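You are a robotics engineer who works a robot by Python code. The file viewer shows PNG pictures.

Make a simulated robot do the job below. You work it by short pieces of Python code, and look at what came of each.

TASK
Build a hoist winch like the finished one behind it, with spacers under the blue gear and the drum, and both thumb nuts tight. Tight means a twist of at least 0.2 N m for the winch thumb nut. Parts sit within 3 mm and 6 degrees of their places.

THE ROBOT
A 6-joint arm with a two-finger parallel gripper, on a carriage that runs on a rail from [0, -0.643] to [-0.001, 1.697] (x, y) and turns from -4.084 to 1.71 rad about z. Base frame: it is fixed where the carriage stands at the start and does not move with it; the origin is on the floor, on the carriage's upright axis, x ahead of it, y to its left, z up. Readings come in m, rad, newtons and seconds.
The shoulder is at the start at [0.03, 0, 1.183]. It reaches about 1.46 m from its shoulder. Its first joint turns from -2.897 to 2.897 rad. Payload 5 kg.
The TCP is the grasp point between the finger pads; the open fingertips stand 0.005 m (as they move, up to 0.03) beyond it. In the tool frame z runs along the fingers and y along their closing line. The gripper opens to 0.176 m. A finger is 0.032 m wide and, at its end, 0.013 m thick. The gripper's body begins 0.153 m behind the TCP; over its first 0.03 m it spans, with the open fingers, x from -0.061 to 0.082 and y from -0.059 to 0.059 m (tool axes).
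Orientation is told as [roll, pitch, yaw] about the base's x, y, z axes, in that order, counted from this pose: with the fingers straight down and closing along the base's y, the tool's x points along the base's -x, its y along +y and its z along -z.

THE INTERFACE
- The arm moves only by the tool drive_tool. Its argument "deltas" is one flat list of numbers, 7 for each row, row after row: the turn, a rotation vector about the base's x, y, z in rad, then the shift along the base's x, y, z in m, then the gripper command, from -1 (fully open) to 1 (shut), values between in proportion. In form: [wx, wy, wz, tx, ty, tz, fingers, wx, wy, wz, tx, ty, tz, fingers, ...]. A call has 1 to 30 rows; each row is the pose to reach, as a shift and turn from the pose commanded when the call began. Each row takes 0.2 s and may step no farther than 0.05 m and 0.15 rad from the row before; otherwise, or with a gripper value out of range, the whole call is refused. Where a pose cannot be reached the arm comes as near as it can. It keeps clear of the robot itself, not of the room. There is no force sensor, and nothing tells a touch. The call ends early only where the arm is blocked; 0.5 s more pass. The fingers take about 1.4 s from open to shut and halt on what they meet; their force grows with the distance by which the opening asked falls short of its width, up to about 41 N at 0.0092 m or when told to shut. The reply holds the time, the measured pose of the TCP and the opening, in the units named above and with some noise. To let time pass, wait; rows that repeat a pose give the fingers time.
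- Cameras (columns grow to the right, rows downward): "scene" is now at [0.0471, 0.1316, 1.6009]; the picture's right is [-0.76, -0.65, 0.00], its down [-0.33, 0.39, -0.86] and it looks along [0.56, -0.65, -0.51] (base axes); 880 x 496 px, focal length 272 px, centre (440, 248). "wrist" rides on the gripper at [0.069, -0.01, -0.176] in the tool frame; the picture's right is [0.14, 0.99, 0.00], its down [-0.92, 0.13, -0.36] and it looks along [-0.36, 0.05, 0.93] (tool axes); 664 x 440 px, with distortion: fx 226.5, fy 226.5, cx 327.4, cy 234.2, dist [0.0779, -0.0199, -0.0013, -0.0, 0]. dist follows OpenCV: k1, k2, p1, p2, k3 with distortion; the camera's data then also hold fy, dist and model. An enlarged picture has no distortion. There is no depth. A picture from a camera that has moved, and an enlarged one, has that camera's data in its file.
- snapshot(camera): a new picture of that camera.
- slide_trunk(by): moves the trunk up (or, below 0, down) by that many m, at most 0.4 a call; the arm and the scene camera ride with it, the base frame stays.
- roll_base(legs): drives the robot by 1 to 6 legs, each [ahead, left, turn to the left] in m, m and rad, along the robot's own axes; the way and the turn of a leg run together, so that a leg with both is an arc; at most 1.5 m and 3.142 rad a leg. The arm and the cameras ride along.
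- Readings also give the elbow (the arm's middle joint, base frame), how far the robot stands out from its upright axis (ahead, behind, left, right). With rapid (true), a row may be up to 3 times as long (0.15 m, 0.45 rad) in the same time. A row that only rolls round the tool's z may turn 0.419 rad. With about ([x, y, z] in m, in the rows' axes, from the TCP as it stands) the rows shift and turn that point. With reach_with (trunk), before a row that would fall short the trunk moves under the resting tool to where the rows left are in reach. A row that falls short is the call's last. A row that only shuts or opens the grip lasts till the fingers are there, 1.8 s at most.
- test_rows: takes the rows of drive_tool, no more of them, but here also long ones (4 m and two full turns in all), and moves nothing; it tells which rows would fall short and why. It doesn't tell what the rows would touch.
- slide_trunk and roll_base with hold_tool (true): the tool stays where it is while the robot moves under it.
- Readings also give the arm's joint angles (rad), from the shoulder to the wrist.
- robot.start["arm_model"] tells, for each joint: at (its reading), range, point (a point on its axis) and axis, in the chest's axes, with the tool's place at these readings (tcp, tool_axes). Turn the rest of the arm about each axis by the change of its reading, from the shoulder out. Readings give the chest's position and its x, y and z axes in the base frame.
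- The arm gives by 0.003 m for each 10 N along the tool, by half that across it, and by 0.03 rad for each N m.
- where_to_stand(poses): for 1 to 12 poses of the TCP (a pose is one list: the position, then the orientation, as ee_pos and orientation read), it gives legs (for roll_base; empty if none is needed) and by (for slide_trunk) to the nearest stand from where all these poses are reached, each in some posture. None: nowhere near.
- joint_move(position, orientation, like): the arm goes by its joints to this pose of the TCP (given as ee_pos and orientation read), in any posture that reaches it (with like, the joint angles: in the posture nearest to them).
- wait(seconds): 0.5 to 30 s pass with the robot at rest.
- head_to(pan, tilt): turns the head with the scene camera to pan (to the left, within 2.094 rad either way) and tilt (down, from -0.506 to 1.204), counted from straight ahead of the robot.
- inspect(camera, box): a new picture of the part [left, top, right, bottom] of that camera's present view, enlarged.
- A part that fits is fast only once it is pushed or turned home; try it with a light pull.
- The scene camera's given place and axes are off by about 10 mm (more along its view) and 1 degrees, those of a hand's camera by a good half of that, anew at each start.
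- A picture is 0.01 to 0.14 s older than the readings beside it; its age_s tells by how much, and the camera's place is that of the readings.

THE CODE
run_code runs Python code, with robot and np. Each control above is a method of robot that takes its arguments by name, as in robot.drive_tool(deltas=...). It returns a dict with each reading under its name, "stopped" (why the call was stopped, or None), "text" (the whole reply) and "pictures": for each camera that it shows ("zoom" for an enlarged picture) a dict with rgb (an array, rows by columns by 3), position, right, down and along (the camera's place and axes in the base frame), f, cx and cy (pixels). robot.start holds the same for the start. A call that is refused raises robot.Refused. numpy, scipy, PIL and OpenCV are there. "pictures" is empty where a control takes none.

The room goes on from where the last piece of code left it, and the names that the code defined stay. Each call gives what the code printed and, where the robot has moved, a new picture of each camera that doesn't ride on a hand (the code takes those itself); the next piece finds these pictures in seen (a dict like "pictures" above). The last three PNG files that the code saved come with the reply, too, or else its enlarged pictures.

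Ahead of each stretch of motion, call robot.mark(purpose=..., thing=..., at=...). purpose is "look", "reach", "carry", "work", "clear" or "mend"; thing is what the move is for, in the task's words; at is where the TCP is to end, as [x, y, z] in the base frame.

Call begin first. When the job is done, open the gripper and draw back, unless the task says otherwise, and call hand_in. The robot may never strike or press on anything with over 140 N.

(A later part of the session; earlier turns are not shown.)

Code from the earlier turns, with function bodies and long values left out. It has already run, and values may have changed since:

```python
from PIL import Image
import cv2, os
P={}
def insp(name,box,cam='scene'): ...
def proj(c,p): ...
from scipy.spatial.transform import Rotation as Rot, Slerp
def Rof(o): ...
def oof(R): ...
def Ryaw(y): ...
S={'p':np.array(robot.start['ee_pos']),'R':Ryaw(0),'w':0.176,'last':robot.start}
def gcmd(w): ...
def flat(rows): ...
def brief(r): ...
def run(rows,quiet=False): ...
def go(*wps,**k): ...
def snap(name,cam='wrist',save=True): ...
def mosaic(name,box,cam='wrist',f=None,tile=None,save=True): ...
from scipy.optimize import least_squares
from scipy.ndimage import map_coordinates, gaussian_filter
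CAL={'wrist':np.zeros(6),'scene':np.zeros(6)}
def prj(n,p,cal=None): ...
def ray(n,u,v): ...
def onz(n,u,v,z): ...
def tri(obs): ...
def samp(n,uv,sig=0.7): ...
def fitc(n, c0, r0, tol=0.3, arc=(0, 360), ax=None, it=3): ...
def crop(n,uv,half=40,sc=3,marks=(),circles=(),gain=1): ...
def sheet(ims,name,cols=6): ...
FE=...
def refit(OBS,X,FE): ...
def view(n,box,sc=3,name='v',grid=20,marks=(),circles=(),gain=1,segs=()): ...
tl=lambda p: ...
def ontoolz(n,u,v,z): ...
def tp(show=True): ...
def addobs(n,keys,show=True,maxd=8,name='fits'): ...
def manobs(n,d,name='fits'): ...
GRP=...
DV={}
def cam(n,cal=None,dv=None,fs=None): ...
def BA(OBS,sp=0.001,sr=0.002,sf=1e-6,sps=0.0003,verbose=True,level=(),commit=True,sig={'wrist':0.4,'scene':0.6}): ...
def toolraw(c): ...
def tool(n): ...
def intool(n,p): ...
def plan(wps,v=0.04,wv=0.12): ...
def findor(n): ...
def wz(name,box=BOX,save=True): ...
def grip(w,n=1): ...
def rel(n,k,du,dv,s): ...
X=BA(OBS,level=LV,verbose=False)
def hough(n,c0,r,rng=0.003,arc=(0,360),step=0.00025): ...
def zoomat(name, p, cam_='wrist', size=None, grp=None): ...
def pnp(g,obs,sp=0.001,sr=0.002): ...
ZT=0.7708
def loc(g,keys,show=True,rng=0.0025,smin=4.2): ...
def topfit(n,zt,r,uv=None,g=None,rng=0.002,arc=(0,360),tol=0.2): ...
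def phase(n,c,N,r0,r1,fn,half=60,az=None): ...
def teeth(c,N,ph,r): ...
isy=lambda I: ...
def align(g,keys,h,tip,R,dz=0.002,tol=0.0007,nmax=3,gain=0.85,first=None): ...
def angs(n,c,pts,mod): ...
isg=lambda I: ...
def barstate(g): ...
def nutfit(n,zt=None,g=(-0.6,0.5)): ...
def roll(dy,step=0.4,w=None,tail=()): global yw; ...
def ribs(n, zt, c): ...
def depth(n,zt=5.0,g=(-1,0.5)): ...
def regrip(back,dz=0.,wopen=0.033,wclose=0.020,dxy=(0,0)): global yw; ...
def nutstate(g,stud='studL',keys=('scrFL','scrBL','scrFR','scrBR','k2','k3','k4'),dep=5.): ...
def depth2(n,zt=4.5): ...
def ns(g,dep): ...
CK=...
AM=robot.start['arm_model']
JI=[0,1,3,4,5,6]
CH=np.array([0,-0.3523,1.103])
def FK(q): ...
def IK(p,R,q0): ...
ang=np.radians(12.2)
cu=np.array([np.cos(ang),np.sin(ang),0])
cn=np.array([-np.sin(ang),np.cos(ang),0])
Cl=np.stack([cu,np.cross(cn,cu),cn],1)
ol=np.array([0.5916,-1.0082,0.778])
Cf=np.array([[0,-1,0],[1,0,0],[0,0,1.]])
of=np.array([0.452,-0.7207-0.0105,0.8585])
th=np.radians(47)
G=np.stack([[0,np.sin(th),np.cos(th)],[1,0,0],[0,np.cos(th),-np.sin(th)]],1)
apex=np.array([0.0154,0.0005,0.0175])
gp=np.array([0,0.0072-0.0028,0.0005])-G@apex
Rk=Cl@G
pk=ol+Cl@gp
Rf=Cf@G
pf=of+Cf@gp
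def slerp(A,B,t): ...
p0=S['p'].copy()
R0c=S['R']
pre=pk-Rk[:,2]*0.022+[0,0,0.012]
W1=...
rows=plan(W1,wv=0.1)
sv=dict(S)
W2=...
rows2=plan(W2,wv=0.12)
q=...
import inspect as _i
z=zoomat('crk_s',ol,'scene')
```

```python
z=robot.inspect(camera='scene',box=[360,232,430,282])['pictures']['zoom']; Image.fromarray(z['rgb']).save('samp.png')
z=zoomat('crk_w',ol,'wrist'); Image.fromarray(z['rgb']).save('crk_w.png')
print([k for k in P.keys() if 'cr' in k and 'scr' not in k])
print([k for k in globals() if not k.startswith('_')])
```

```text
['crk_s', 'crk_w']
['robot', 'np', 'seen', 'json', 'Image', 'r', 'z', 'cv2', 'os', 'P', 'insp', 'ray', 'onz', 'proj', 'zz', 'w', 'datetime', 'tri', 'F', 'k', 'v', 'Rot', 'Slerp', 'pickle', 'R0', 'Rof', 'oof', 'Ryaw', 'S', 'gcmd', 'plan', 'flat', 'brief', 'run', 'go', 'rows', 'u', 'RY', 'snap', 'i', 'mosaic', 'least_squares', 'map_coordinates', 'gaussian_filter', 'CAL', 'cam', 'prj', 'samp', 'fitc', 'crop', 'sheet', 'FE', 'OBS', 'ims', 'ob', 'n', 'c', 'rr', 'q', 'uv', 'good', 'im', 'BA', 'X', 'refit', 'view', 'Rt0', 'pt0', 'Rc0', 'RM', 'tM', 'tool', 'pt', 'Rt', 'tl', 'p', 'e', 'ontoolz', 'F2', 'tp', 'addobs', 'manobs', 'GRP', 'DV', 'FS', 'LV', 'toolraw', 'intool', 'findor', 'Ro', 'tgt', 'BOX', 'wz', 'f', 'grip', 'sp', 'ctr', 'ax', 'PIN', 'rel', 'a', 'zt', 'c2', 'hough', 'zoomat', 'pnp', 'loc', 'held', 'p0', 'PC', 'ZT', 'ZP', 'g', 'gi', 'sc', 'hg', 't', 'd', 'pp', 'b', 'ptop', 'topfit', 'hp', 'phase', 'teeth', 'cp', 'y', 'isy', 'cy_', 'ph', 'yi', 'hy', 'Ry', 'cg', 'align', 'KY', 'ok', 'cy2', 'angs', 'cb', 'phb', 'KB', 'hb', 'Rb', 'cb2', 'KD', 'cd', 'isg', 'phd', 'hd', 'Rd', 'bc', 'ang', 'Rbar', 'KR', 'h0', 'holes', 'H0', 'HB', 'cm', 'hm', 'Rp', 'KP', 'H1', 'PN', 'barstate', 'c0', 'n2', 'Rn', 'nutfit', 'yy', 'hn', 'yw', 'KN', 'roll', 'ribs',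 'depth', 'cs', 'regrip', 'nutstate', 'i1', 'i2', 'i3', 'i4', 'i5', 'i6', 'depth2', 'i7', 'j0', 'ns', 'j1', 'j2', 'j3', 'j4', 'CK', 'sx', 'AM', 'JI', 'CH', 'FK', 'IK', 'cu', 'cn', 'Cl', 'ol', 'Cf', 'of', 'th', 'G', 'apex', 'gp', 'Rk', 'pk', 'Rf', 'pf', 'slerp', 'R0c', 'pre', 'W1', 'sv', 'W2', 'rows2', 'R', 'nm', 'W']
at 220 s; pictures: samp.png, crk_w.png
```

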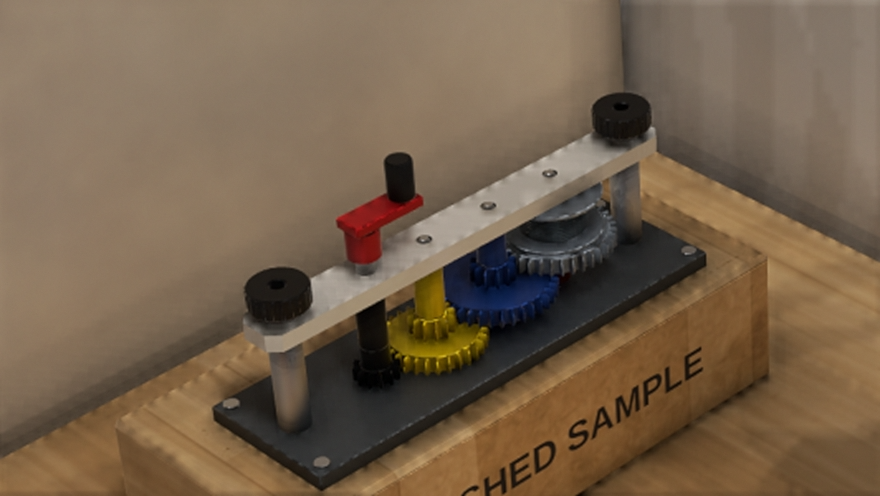

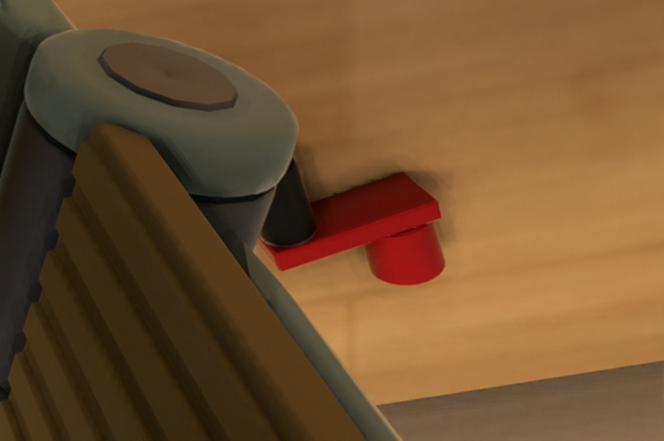

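```python
print(AM['range'],JI,CH)
print(CK)
rows=plan(W1,wv=0.1)+[(pk,Rk,0.052)]
print(len(rows))
t=robot.test_rows(deltas=flat(rows)); print(t['text'])
ja=S['last']['joint angles']; q=np.array([ja[i] for i in JI])
for p_,R_,w_ in rows:
    q,c=IK(p_,R_,q); 
print(q,c)
qk=q.copy()
for dy in (-0.1,-0.05,0.05,0.1):
    print(dy,IK(pk-[0,dy,0],Rk,qk)[0])
for dz in (-0.05,0.05,0.1):
    print('dz',dz,IK(pk-[0,0,dz],Rk,qk)[0])
for dth in (-0.1,-0.05,0.05):
    print('dth',dth,IK(pk,Rot.from_rotvec(Cl[:,0]*dth).as_matrix()@Rk,qk)[0], (Rot.from_rotvec(Cl[:,0]*dth).as_matrix()@Rk)[:,2])
for dyaw in (-0.05,0.05):
    print('dyaw',dyaw,IK(pk,Rot.from_rotvec([0,0,dyaw]).as_matrix()@Rk,qk)[0])
```

```text
[[-2.86234, 2.86234], [-1.46608, 2.05949], [0.0, 0.0], [0.03491, 2.56563], [-2.86234, 2.86234], [-2.00713, 2.00713], [-3.00197, 3.00197]] [0, 1, 3, 4, 5, 6] [ 0.     -0.3523  1.103 ]
{'A': [('O1', 1320, 808), ('B1', 706.5, 1119), ('Os', 269, 133.5), ('cw', 431, 190)], 'B': [('O1', 1318, 823), ('B1', 707, 1128), ('Os', 271.5, 130)], 'C': [('O1', 1174, 816), ('B1', 626.5, 1122.5), ('cw', 269, 242), ('Os', 310, 148.5)], 'D': [('O1', 1176, 833), ('B1', 627, 1132), ('cw', 276, 259), ('Os', 312.5, 145)], 'E': [('O1', 1289, 788), ('B1', 703.5, 1100.5), ('cw', 397, 160), ('Os', 269, 146)], 'H': [('O1', 1193, 737.5), ('B1', 636.5, 1079), ('Os', 293.5, 166)]}
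17
every row is in reach
[ 0.6843  0.8851  2.0829 -2.3442  0.6913  2.9719] 4.9695126340728656e-24
-0.1 [ 0.5545  0.8643  2.2126 -2.2919  0.7766  3.0752]
-0.05 [ 0.6224  0.8731  2.1513 -2.3227  0.7367  3.0246]
0.05 [ 0.7405  0.9006  2.0078 -2.3554  0.6414  2.9162]
0.1 [ 0.7915  0.9199  1.926  -2.3552  0.5877  2.8557]
dz -0.05 [ 0.6843  0.807   2.0923 -2.2799  0.6449  2.8901]
dz 0.05 [ 0.6843  0.9642  2.065  -2.3936  0.7352  3.0372]
dz 0.1 [ 0.6843  1.0437  2.0387 -2.4312  0.7748  3.0889]
dth -0.1 [ 0.6634  0.9193  2.1123 -2.3867  0.838   3.047 ] [ 0.1682 -0.7778 -0.6056]
dth -0.05 [ 0.6737  0.9013  2.0987 -2.3689  0.7646  3.0125] [ 0.1616 -0.7473 -0.6446]
dth 0.05 [ 0.6952  0.8707  2.0651 -2.3104  0.6186  2.9232] [ 0.1472 -0.6806 -0.7177]
dyaw -0.05 [ 0.6703  0.8886  2.065  -2.2588  0.6903  2.9429]
dyaw 0.05 [ 0.6992  0.882   2.0994 -2.4287  0.6937  2.9986]
at 220 s; pictures: scene
```

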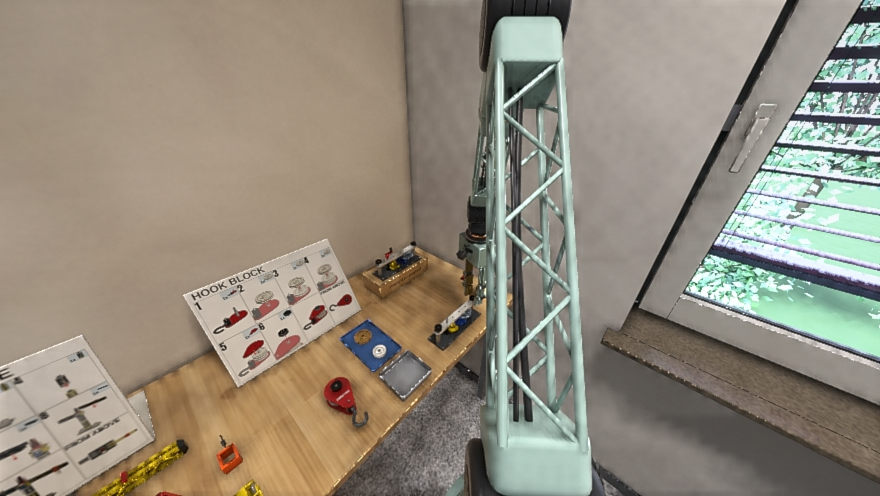

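```python
th=np.radians(45); s_,c_=np.sin(th),np.cos(th)
G=np.array([[0,1,0],[s_,0,c_],[c_,0,-s_]])
gp=np.array([-0.0005,0.0044,0.0005])-G@np.array([0.0154,0,0.0175])
Rk=Cl@G; pk=ol+Cl@gp; Rf=Cf@G; pf=of+Cf@gp
pre=pk+Cl[:,2]*0.016+[0,0,0.027]
Rs=S['R'].copy()
def sl(A,B,t): return Rot.from_rotvec(Rot.from_matrix(B@A.T).as_rotvec()*t).as_matrix()@A
W1=[([0.4526,-0.8697,0.885],None,None,0.015),([0.49,-0.89,0.905],sl(Rs,Rk,0.2),None,0.035),([0.565,-0.95,0.885],sl(Rs,Rk,0.72),None,0.035),(pre+[0,0.01,0.025],Rk,None,0.03),(pre,Rk,None,0.012)]
rows=plan(W1,wv=0.1); print(len(rows),pk,pre,pf)
print(robot.test_rows(deltas=flat(rows+[(pk,Rk,0.052)]))['text'])
print(IK(pk,Rk,qk)[0])
robot.mark(purpose='reach',thing='crank',at=[float(x) for x in pk])
r=run(rows)
z=robot.snapshot(camera='wrist')['pictures']['wrist']; Image.fromarray(z['rgb']).save('wr.png')
wz('ck0')
```

```text
15 [ 0.5907 -1.0064  0.7969] [ 0.5873 -0.9907  0.8239] [ 0.4709 -0.7317  0.8605]
every row is in reach
[ 0.6926  0.8751  2.0693 -2.3213  0.6395  2.9375]
t 223.7 pos [0.5863, -0.9912, 0.8249] ori [0.006, -0.785, -1.359] w 0.0516 q [0.681, 0.824, 0.0, 2.108, -2.299, 0.634, 2.923] trunk [-0.07, 0.28] stop None
  err mm [-1.0106 -0.4731  1.0362] mrad [ 1.2836 -4.0642  3.108 ]
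at 224 s; pictures: scene, wr.png, ck0.png
```

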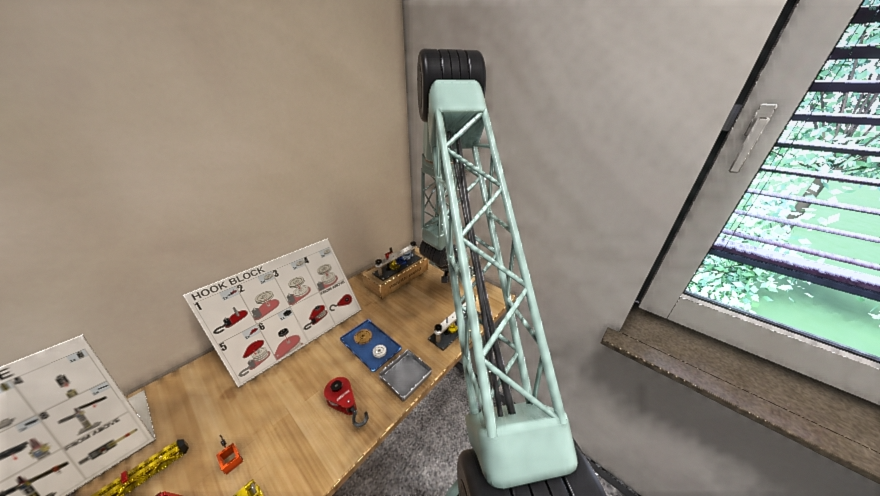

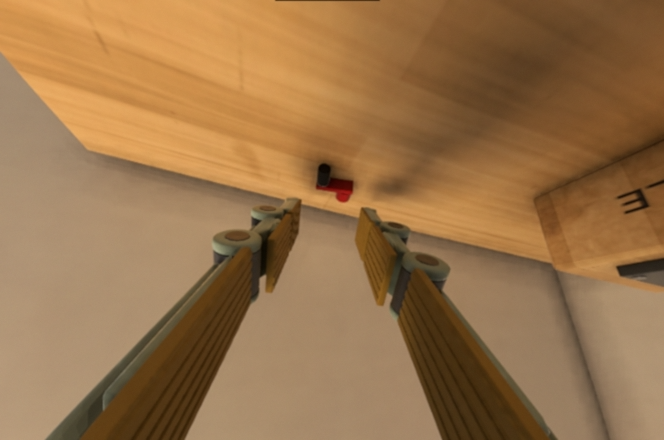

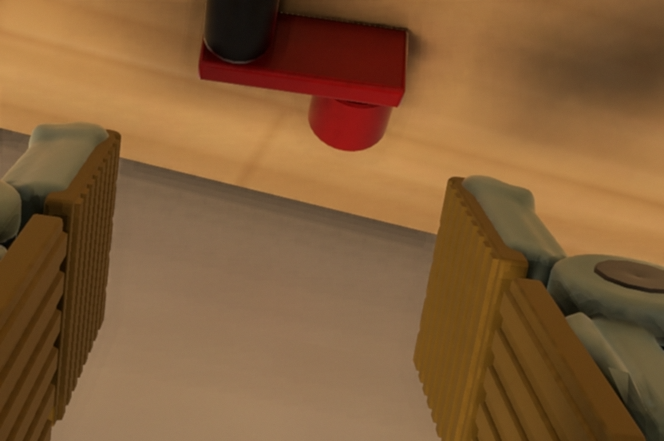

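```python
z=zoomat('ck1',ol,'wrist')
CM=dict(L=0.0175,Wd=0.007,T=0.002,hx=0.0105,hr=0.007,hl=0.014,kx=-0.0115,kr=0.0055,kl=0.018)
def cranksegs(o,C,m=None):
    m=m or CM; segs=[]; L,Wd,T=m['L'],m['Wd'],m['T']
    V=lambda a,b,c:o+C@np.array([a,b,c])
    for s1 in(-1,1):
        for s2 in(-1,1):
            segs+=[(V(-L,s1*Wd,s2*T),V(L,s1*Wd,s2*T)),(V(s1*L,-Wd,s2*T),V(s1*L,Wd,s2*T)),(V(s1*L,s2*Wd,-T),V(s1*L,s2*Wd,T))]
    t=np.linspace(0,2*np.pi,25)
    for (x,r_,zs) in((m['hx'],m['hr'],(-T,-T-m['hl'])),(m['kx'],m['kr'],(T,T+m['kl']))):
        for z_ in zs:
            for a,b in zip(t[:-1],t[1:]): segs.append((V(x+r_*np.cos(a),r_*np.sin(a),z_),V(x+r_*np.cos(b),r_*np.sin(b),z_)))
    return segs
view('ck1',(180,60,490,380),3,'v',gain=1.5,segs=cranksegs(ol,Cl));
view('ck1',(180,60,490,380),3,'v2',gain=1.8);
```

```text
at 224 s; pictures: v.png, v2.png
```

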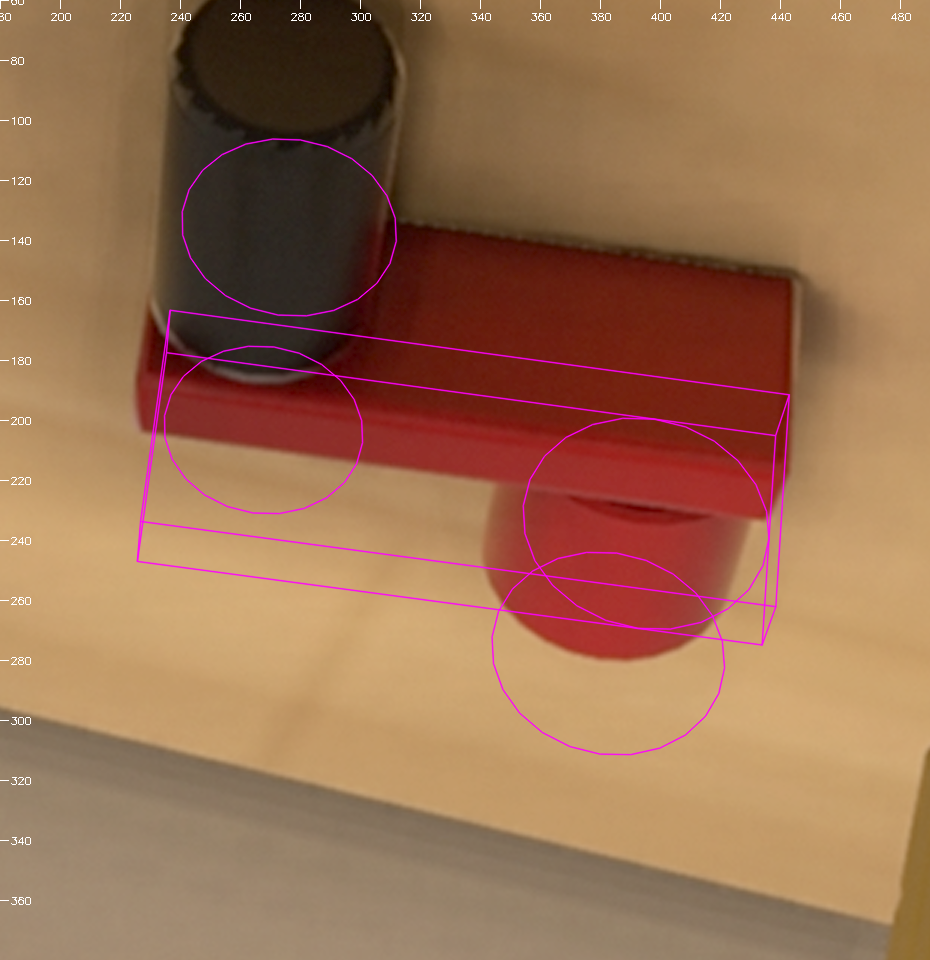

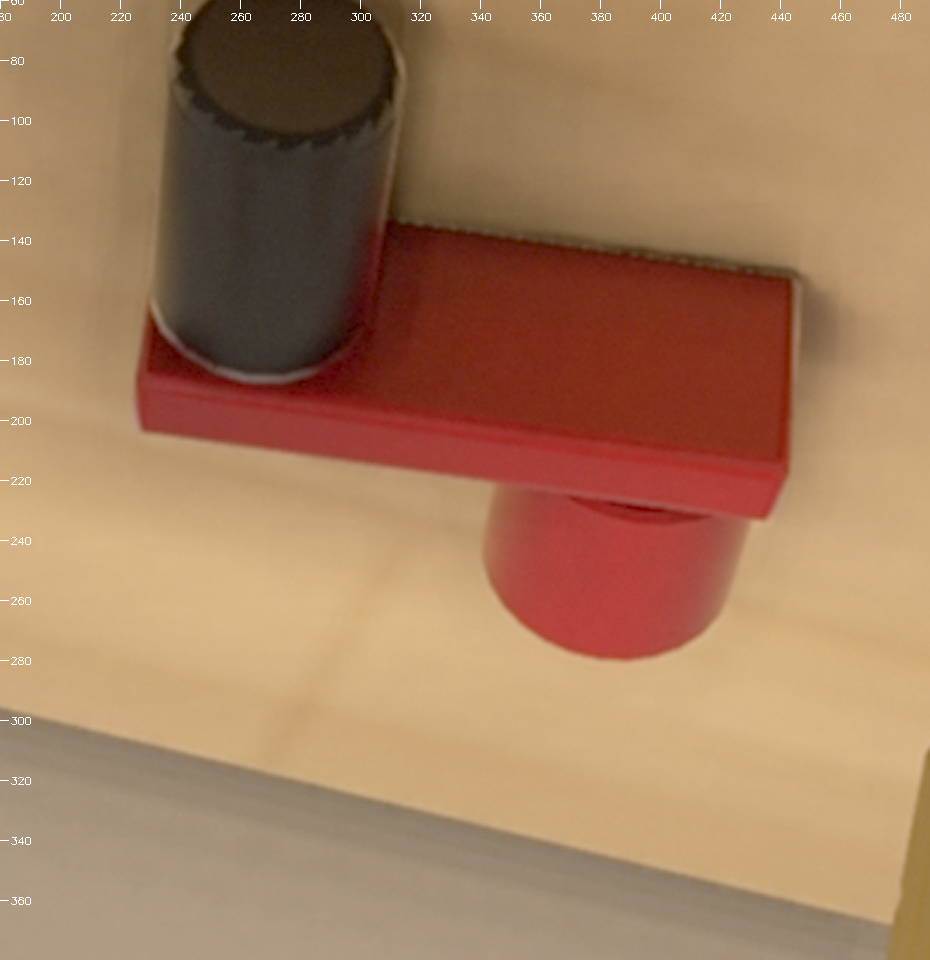

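```python
view('crk_w',(220,130,480,310),3,'v',gain=1.5,segs=cranksegs(ol,Cl));
print([(k,P[k]['rgb'].shape[:2]) for k in P if P[k]['rgb'].shape[0]>500])
print(CAL, tool('ck1'), tool('crk_w'))
m=mosaic('M1',(60,0,664,300),f=700)
```

```text
[('B1', (1312, 1484)), ('B2', (1111, 980)), ('Bs1', (1082, 1349)), ('C1', (1387, 1666)), ('Cs1', (730, 879)), ('D1', (1387, 1666)), ('Ds2', (1141, 1437)), ('Dall', (1108, 1666)), ('Ds3', (1114, 1509)), ('Eall', (1146, 1363)), ('Es1', (818, 1319)), ('F1', (1387, 1666)), ('H1', (1388, 1418)), ('H2', (715, 1020)), ('O1', (1122, 1411)), ('U1', (978, 1041)), ('W1', (763, 961)), ('Y1', (763, 961)), ('Y5', (763, 961)), ('Z1', (1051, 1201)), ('b1v', (789, 961)), ('e3', (763, 961)), ('f1', (978, 1095)), ('h1', (789, 961)), ('l1', (1217, 833)), ('n1', (1216, 919)), ('r1', (1216, 919)), ('t1', (986, 1200)), ('v1', (834, 1048))]
{'wrist': array([-0.0037, -0.008 ,  0.0008,  0.0003,  0.0065,  0.0035]), 'scene': array([-0.0122, -0.0063, -0.0135, -0.0038, -0.001 , -0.0218])} (array([ 0.5846, -0.9914,  0.8249]), array([[-0.1479,  0.9775,  0.1504],
       [ 0.6909,  0.2109, -0.6915],
       [-0.7077,  0.0017, -0.7065]])) (array([ 0.4511, -0.8703,  0.8559]), array([[ 0.335 ,  0.9422,  0.0013],
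       [ 0.9422, -0.335 ,  0.0024],
       [ 0.0027,  0.0004, -1.    ]]))
M1 30 (913, 1796, 3)
at 224 s; pictures: v.png, M1.png
```

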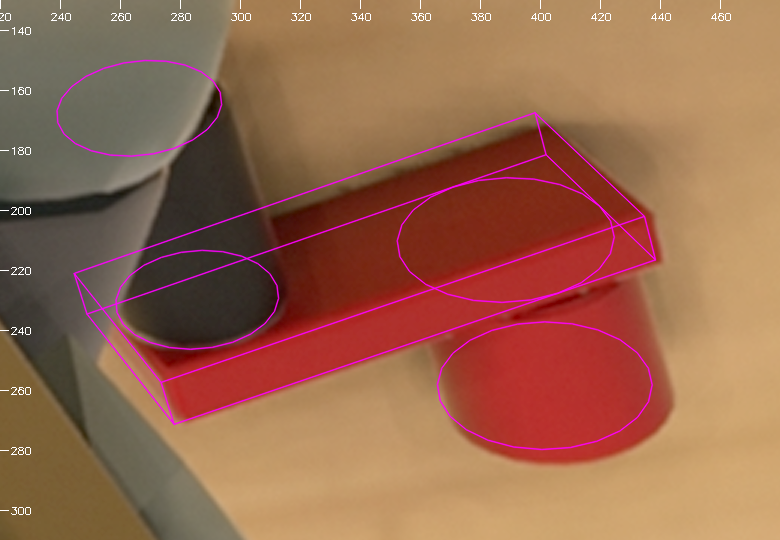

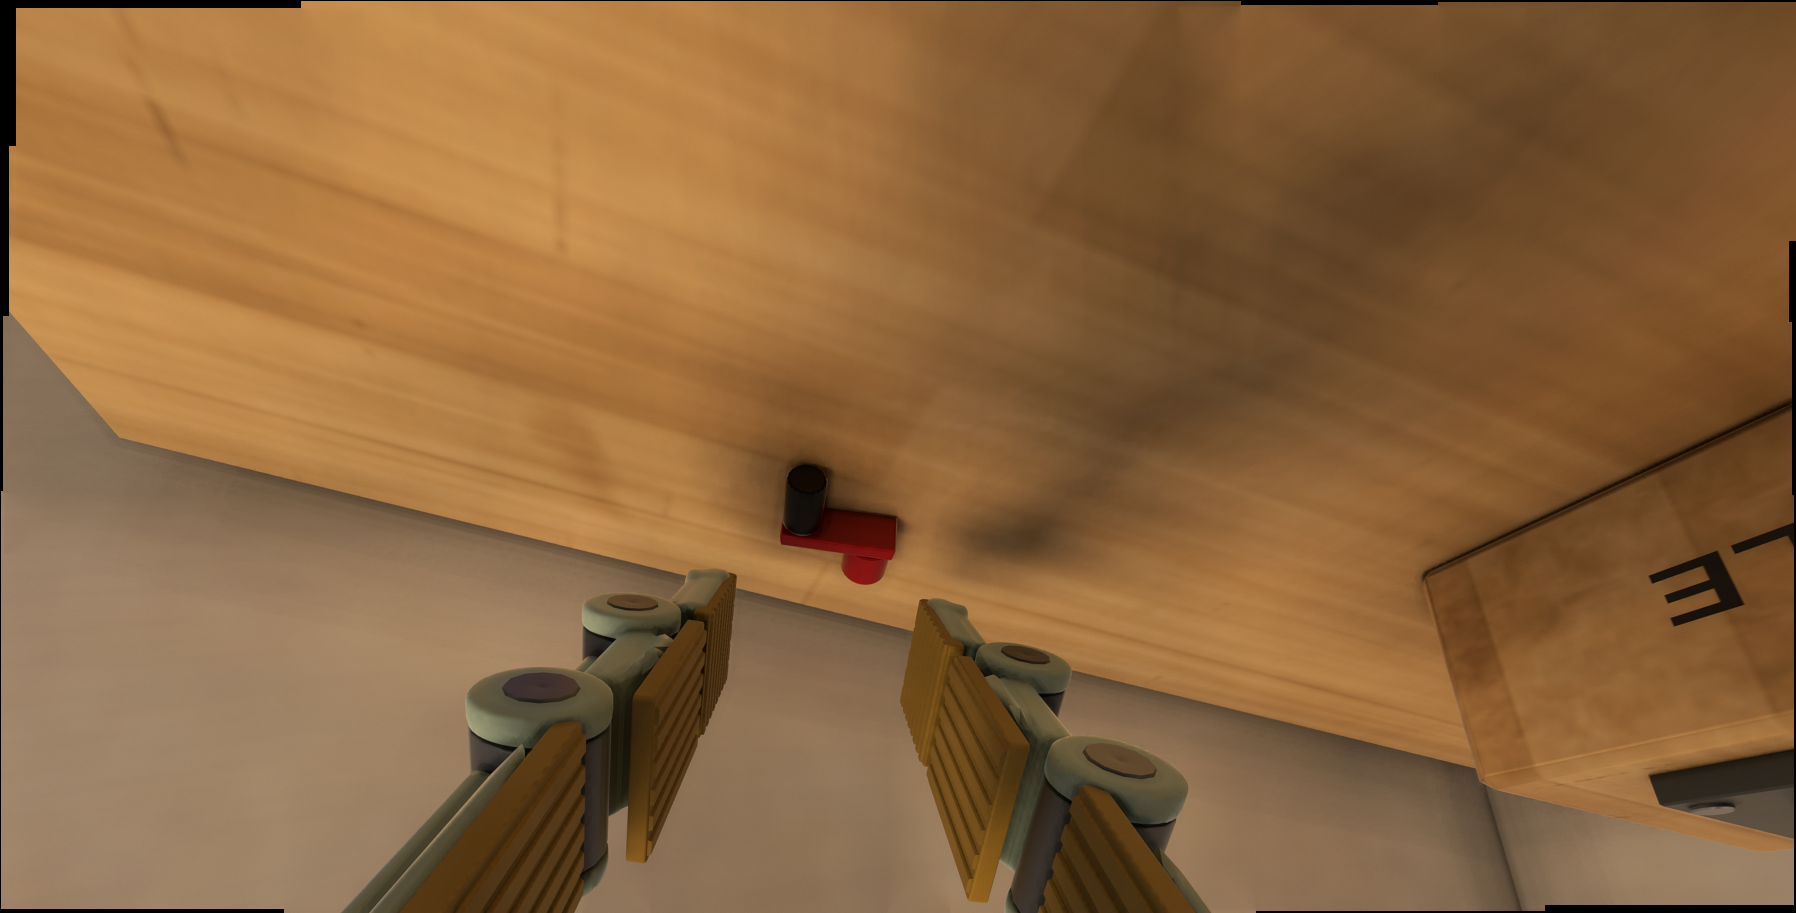

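```python
def ortho(n,xr=(0.38,0.85),yr=(-1.09,-0.83),res=0.0005,z=None):
    z=ZT if z is None else z
    xs=np.arange(xr[0],xr[1],res); ys=np.arange(yr[1],yr[0],-res)
    XX,YY=np.meshgrid(xs,ys); pts=np.stack([XX,YY,0*XX+z],-1)
    uv=prj(n,pts).astype(np.float32)
    return cv2.remap(P[n]['rgb'],uv[...,0],uv[...,1],cv2.INTER_LINEAR)
cov={}
for k in P:
    if P[k]['rgb'].shape[0]>500:
        o=ortho(k,res=0.002); cov[k]=round(float((o.sum(-1)>0).mean()),2)
print(cov)
best=sorted([k for k in cov if k!='M1'],key=lambda k:-cov[k])[:5]
ims=[ortho(k) for k in ['M1']+best]
for im,k in zip(ims,['M1']+best): cv2.putText(im,k,(10,20),0,.7,(255,255,255))
Image.fromarray(np.vstack([np.hstack(ims[i:i+2]) for i in (0,2,4)])).save('or.png')
```

```text
{'B1': 1.0, 'B2': 0.21, 'Bs1': 1.0, 'C1': 0.3, 'Cs1': 1.0, 'D1': 0.07, 'Ds2': 1.0, 'Dall': 0.67, 'Ds3': 1.0, 'Eall': 1.0, 'Es1': 1.0, 'F1': 0.24, 'H1': 0.61, 'H2': 0.0, 'O1': 0.5, 'U1': 0.33, 'W1': 0.04, 'Y1': 0.0, 'Y5': 0.0, 'Z1': 0.47, 'b1v': 0.09, 'e3': 0.05, 'f1': 0.09, 'h1': 0.14, 'l1': 0.09, 'n1': 0.34, 'r1': 0.25, 't1': 0.48, 'v1': 0.22, 'M1': 0.77}
at 224 s; pictures: or.png
```

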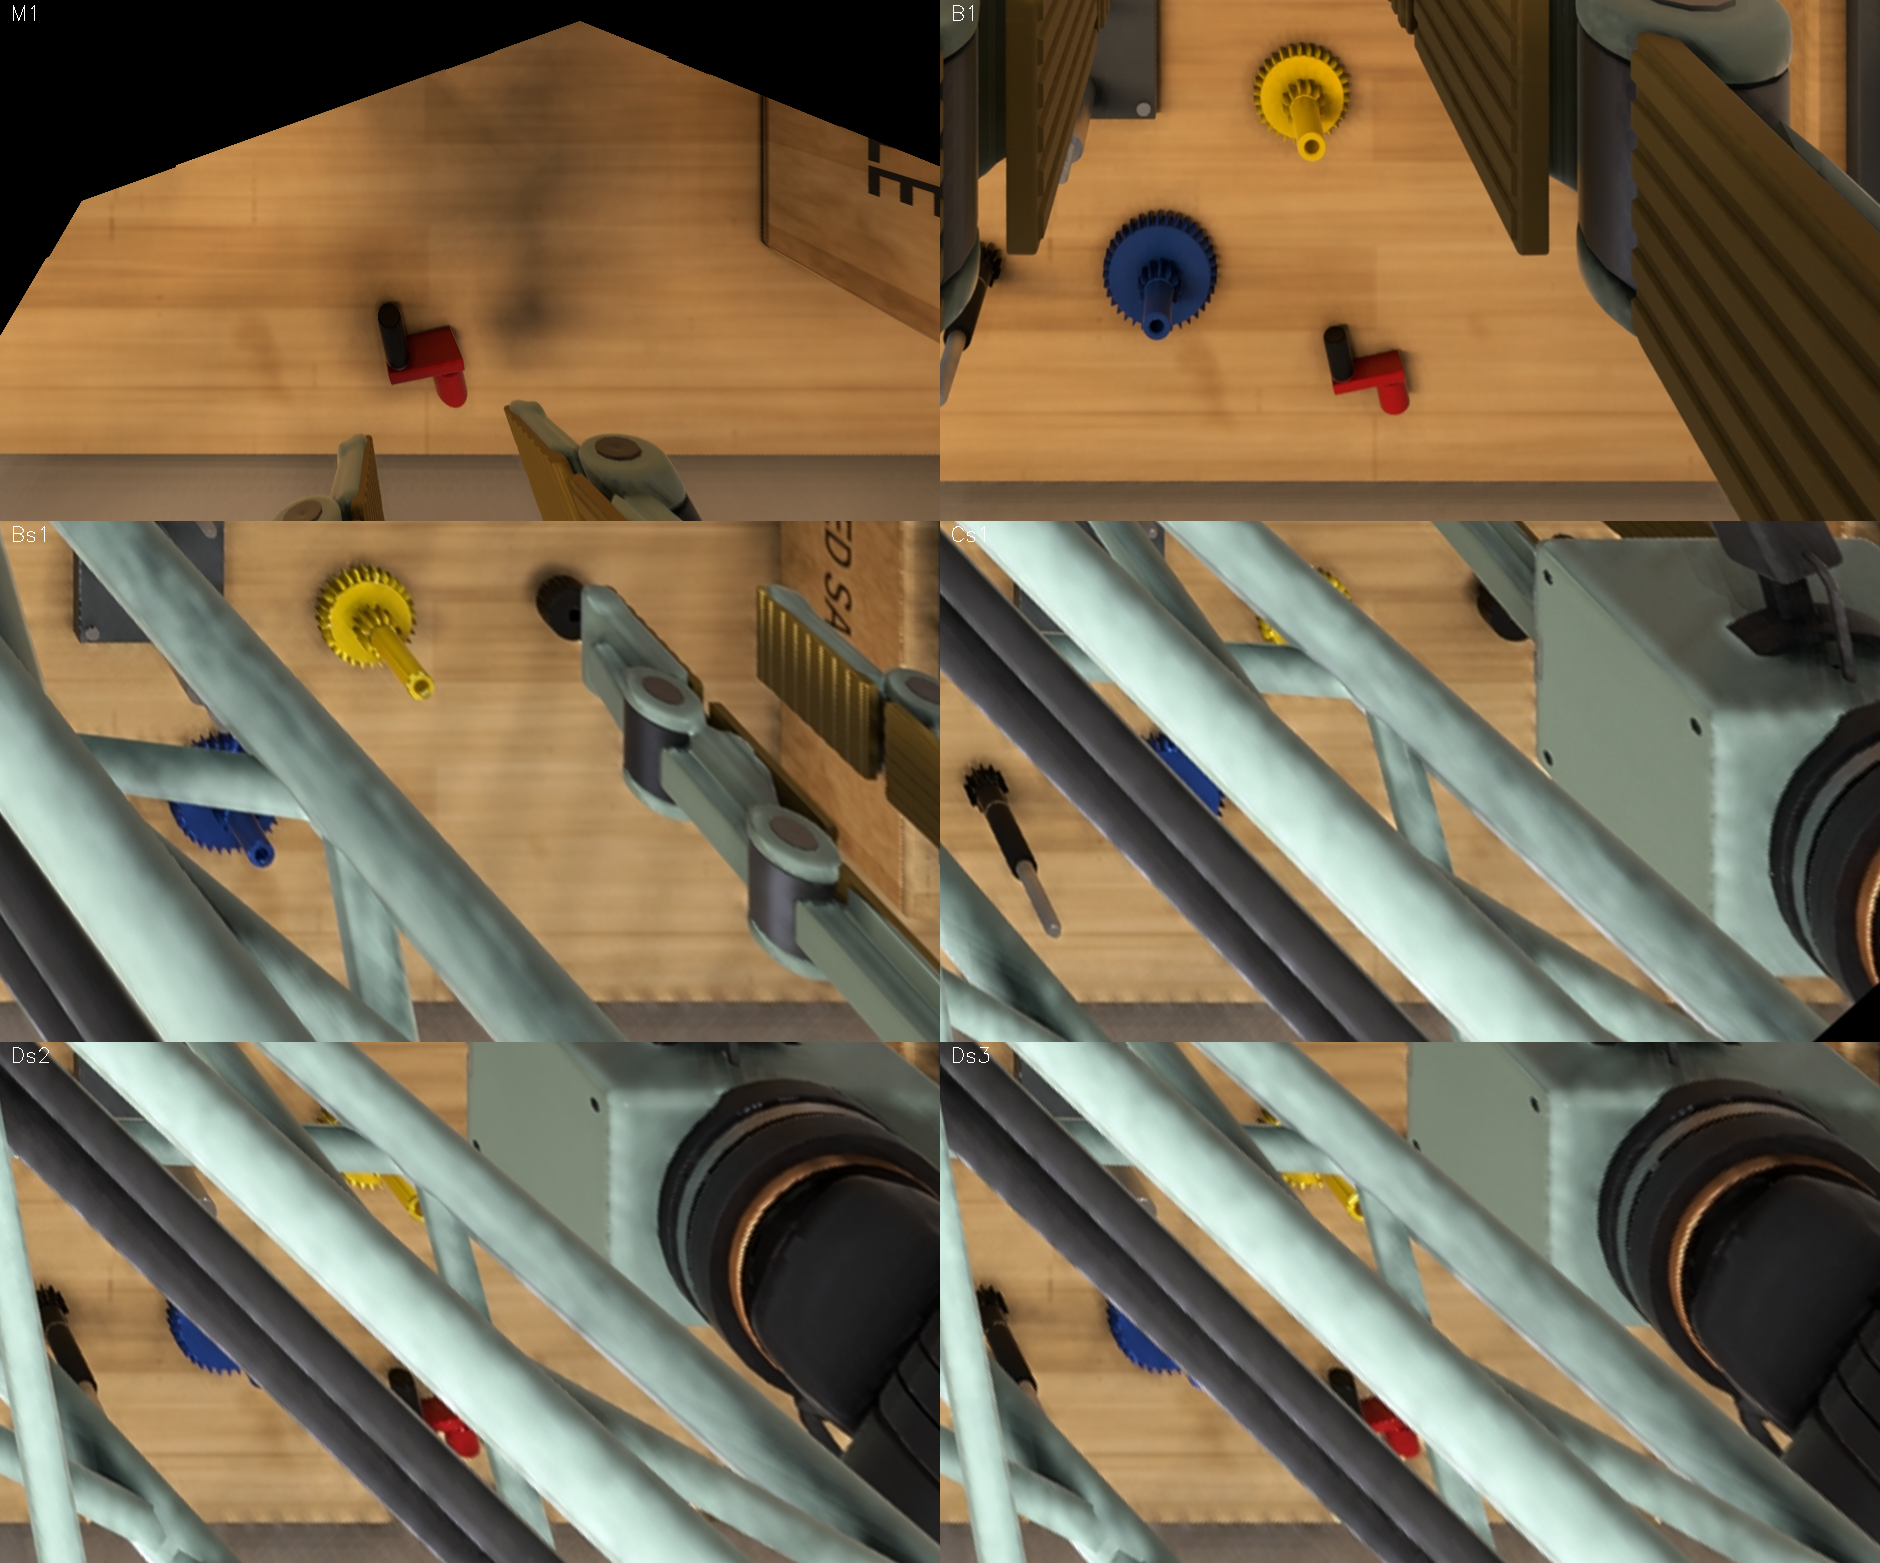

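```python
def hpass(im,s1=1.5,s2=14):
    g=np.log(im[...,1].astype(np.float32)+8)
    hsv=cv2.cvtColor(im,cv2.COLOR_RGB2HSV)
    m=((hsv[...,0]>=11)&(hsv[...,0]<=18)&(hsv[...,1]>95)&(hsv[...,2]>110)).astype(np.uint8)
    m=cv2.erode(cv2.morphologyEx(m,cv2.MORPH_OPEN,np.ones((9,9))),np.ones((11,11))).astype(np.float32)
    a=gaussian_filter(g*m,s1)/np.maximum(gaussian_filter(m,s1),1e-3); b=gaussian_filter(g*m,s2)/np.maximum(gaussian_filter(m,s2),1e-3)
    return (a-b)*m,m
ks=['M1','B1','Eall','H1','Z1','t1']
ims=[]
for k in ks:
    h_,m_=hpass(ortho(k)); im=np.clip(128+h_*1200,0,255).astype(np.uint8); cv2.putText(im,k,(10,20),0,.7,255); ims.append(im)
Image.fromarray(np.vstack([np.hstack(ims[i:i+2]) for i in (0,2,4)])).save('or.png')
```

```text
at 224 s; pictures: or.png
```

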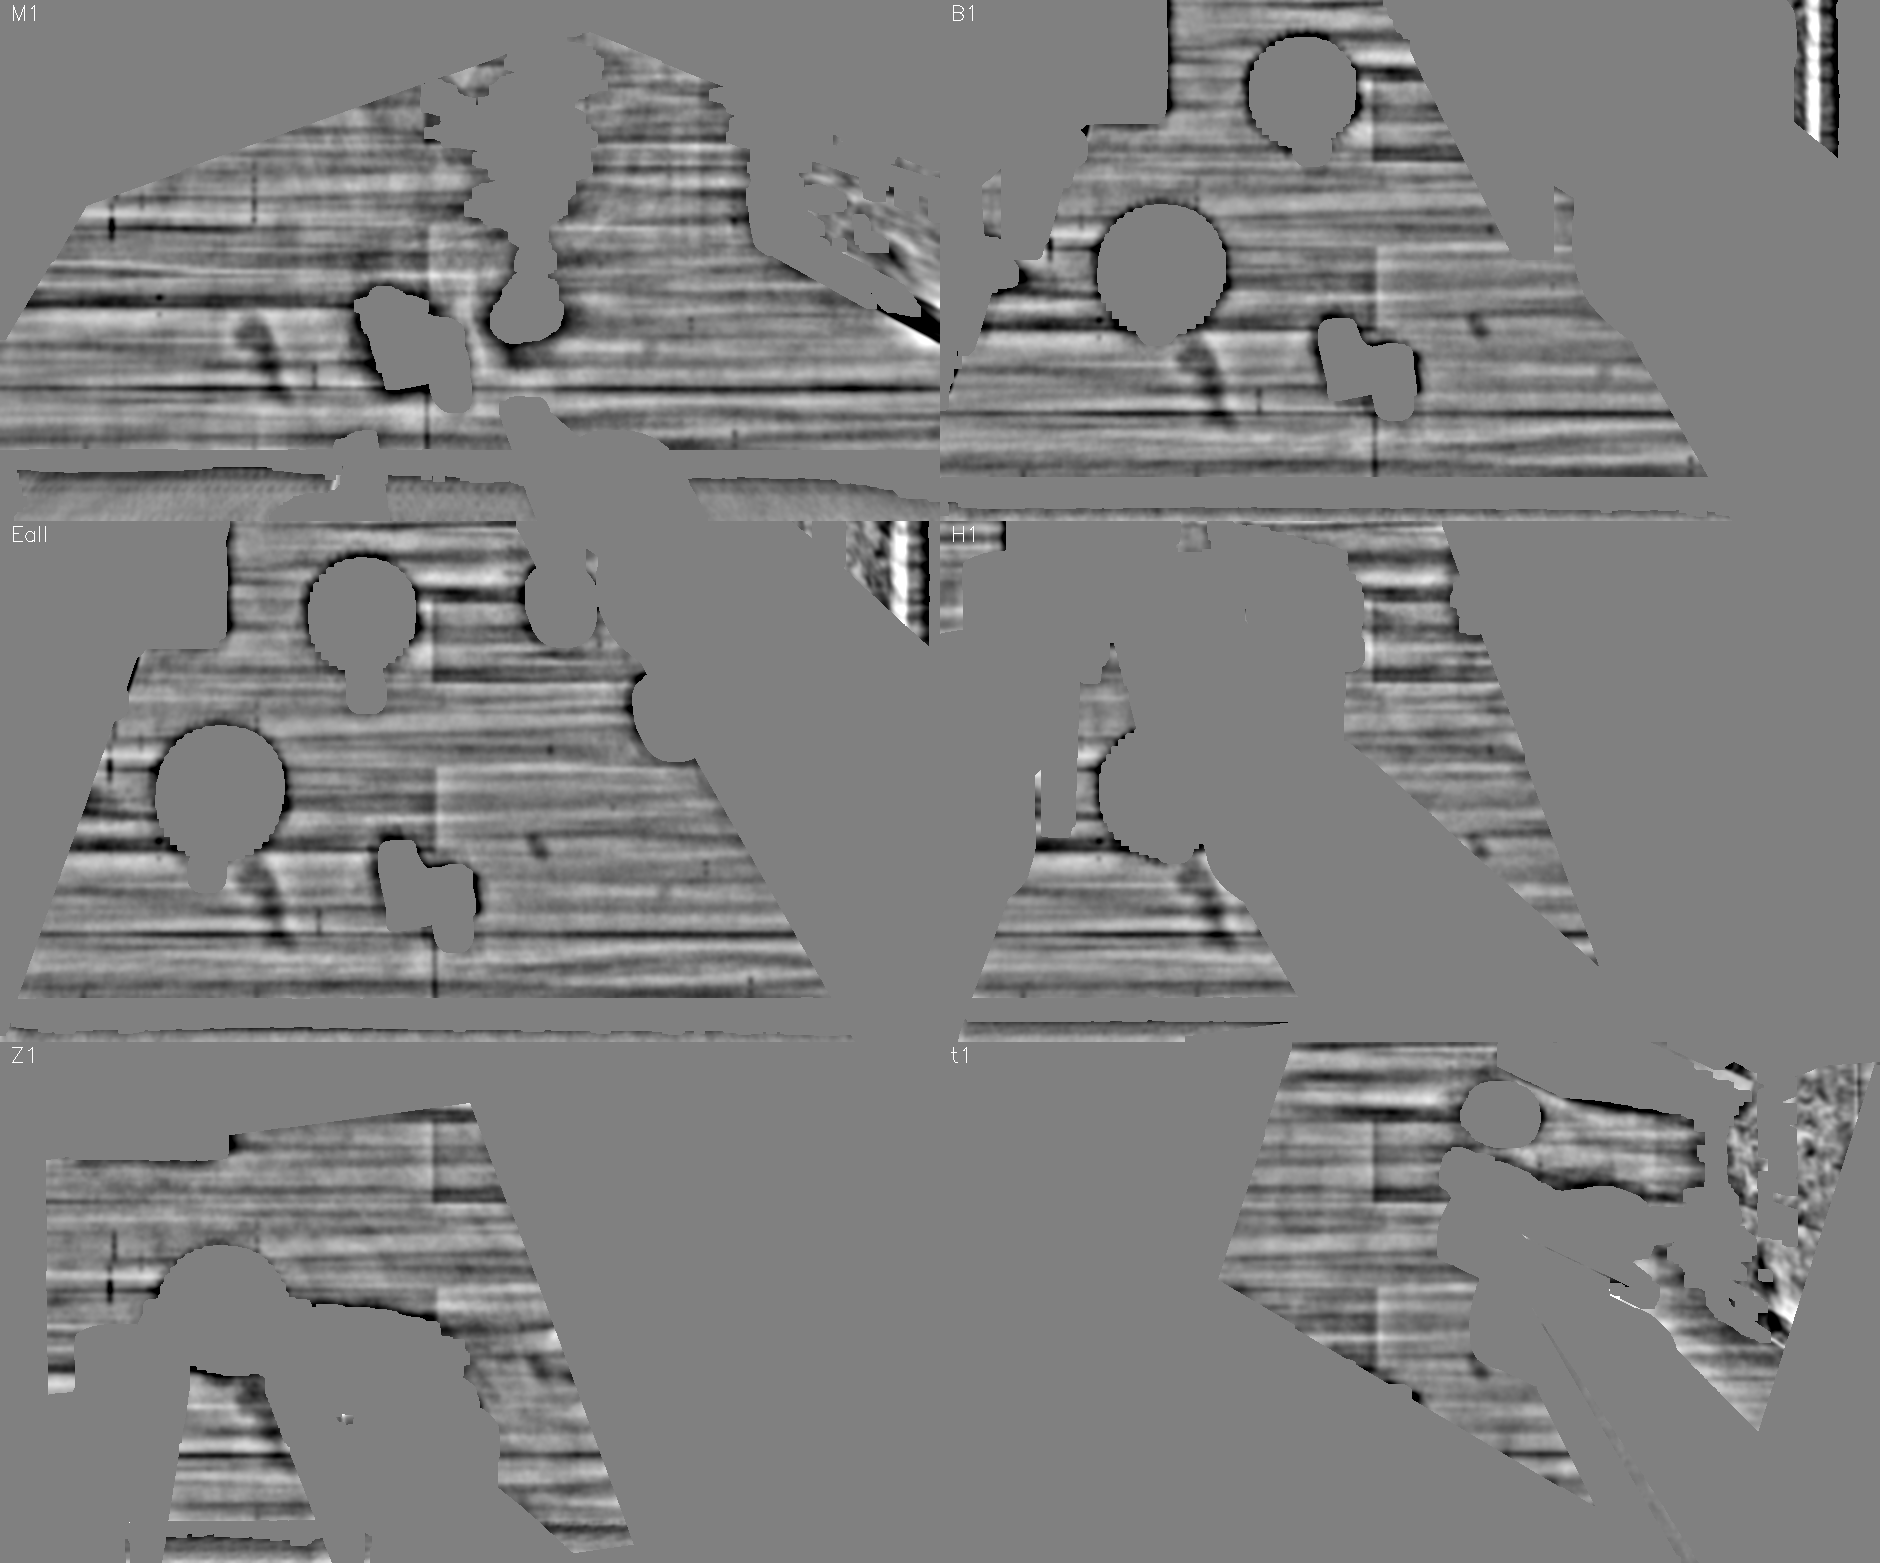

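```python
o2w=lambda c,r_:np.array([0.38+c*0.0005,-0.83-r_*0.0005,ZT])
cor=[((111,227),(109,246)),((159,297),(159,320)),((315,378),(318,401)),((427,388),(435,413)),((430,225),(437,246)),((691,324),(707,346)),((734,438),(750,465)),((87,446),(83,472))]
DV.pop('M1',None); GRP['M1']='M1'
uvs=[prj('M1',o2w(*a)) for a,b in cor]; Xs=[o2w(*b) for a,b in cor]
def res(x):
    DV['M1']=x; return np.r_[(prj('M1',np.array(Xs))-np.array(uvs)).ravel(),x[:3]/0.02,x[3:]/0.02]
s=least_squares(res,np.zeros(6),x_scale=1e-3); print(s.x*1e3,s.fun)
x0=s.x.copy()
def ohp(k):
    im=ortho(k); g=np.log(im[...,1].astype(np.float32)+8)
    hsv=cv2.cvtColor(im,cv2.COLOR_RGB2HSV)
    m=((hsv[...,0]>=11)&(hsv[...,0]<=18)&(hsv[...,1]>95)&(hsv[...,2]>90)).astype(np.uint8); m[476:]=0; m[:,770:][:350]=0
    m=cv2.erode(cv2.morphologyEx(m,cv2.MORPH_OPEN,np.ones((9,9))),np.ones((21,21))).astype(np.float32)
    a=gaussian_filter(g*m,1.5)/np.maximum(gaussian_filter(m,1.5),1e-3); b=gaussian_filter(g*m,6)/np.maximum(gaussian_filter(m,6),1e-3)
    return (a-b)*m,cv2.erode(m,np.ones((7,7)))
def grainfit(n,ref,x0):
    DV[GRP.get(n,n)]=x0; hm_,mm=ohp(n); o0=cam(n)
    hr,mr=ohp(ref); rr_,cc_=np.nonzero((mm*mr)>0); rr_=rr_[::3];cc_=cc_[::3]
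    pts=np.stack([0.38+cc_*0.0005,-0.83-rr_*0.0005,0*cc_+ZT],1); val=hr[rr_,cc_]
    def res(x):
        DV[GRP.get(n,n)]=x[:6]; o,R,f,cx,cy=cam(n); d=((pts-o)@R)@o0[1].T; w=o0[0]+d*((ZT-o0[0][2])/d[:,2:3])
        return (map_coordinates(hm_,[(-0.83-w[:,1])/0.0005,(w[:,0]-0.38)/0.0005],order=1)-x[6]*val)/0.005
    s=least_squares(res,np.r_[x0,1],x_scale=[1e-3]*6+[.1],loss='soft_l1',diff_step=None,jac=lambda x:np.stack([(res(x+e)-res(x-e))/(2*e.sum()) for e in np.eye(7)*1e-4],1))
    res(s.x); return s.x,len(val),s.fun.std(),(val/0.005).std()
for ref in ['B1','Eall','Z1']:
    x,n_,sd,sv_=grainfit('M1',ref,x0); print(ref,x*1e3,n_,sd,sv_,tool('M1')[0],oof(tool('M1')[1]))
x,*_=grainfit('M1','Eall',x0)
GRP['ck1']='M1'; GRP['ck0']='M1'
view('ck1',(180,30,490,330),3,'v',gain=1.5,segs=cranksegs(ol,Cl));
```

```text
[ 1.1483 -0.3164 -1.1485  2.2143 -6.5731  4.2954] [-0.1088 -1.4903  2.5241  2.5679 -1.0821 -1.5566  0.9355  0.3867 -2.0141  1.0518  2.0635 -0.7521 -0.7469 -0.0499 -1.6256 -0.3125  0.0574 -0.0158 -0.0574
  0.1107 -0.3287  0.2148]
B1 [  1.0911   1.1101  -0.7065   2.6879  -6.9136   4.1758 967.3311] 43837 1.1908083852123788 2.7678385 [ 0.5871 -0.9983  0.8288] [ 0.0012 -0.7849 -1.3598]
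Eall [  1.8929   1.1432  -0.7045   2.6313  -7.057    4.2651 974.8131] 50420 1.222495421930236 2.7258198 [ 0.587  -0.9984  0.8288] [ 0.0014 -0.7841 -1.3599]
Z1 [  1.8159   1.7389   0.9784   2.6908  -6.6238   4.5019 907.0861] 19666 1.4492475952625683 2.8075898 [ 0.5873 -0.9979  0.829 ] [ 0.0005 -0.784  -1.3576]
at 224 s; pictures: v.png
```

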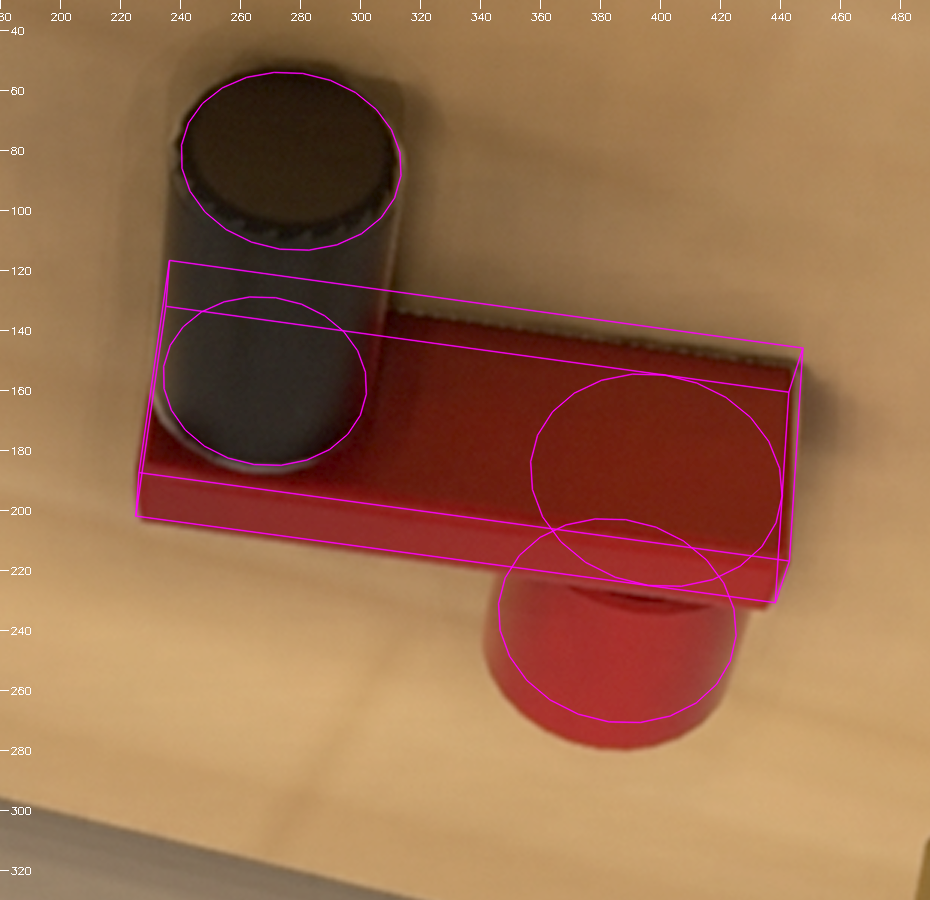

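```python
ims=[]
for k in ['ck1','crk_w','B1','Eall','O1','cw']:
    if k not in P: continue
    c=prj(k,ol); o,R,f,cx,cy=cam(k); d=((ol-o)@R)[2]; h=int(0.028*f/d)
    sc=600/(2*h)
    im=view(k,(int(c[0])-h,int(c[1])-h,int(c[0])+h,int(c[1])+h),sc,None,gain=1.7); im=cv2.resize(im,(600,600)); cv2.putText(im,k,(500,590),0,.7,(255,255,255)); ims.append(im)
    print(k,c,h,(ol-o)/np.linalg.norm(ol-o))
Image.fromarray(np.vstack([np.hstack(ims[:3]),np.hstack(ims[3:6])])).save('or.png')
```

```text
ck1 [337.1764 173.6264] 171 [ 0.2161 -0.7768 -0.5915]
crk_w [338.6703 218.7752] 125 [ 0.3682 -0.5734 -0.7319]
B1 [ 665.8592 1114.0574] 63 [ 0.1385 -0.6577 -0.7404]
Eall [630.0864 949.8865] 44 [ 0.0979 -0.7713 -0.6288]
O1 [1231.3428  807.7264] 110 [ 0.5467 -0.2978 -0.7826]
cw [336.3767 203.8172] 125 [ 0.3677 -0.5717 -0.7335]
at 224 s; pictures: or.png
```

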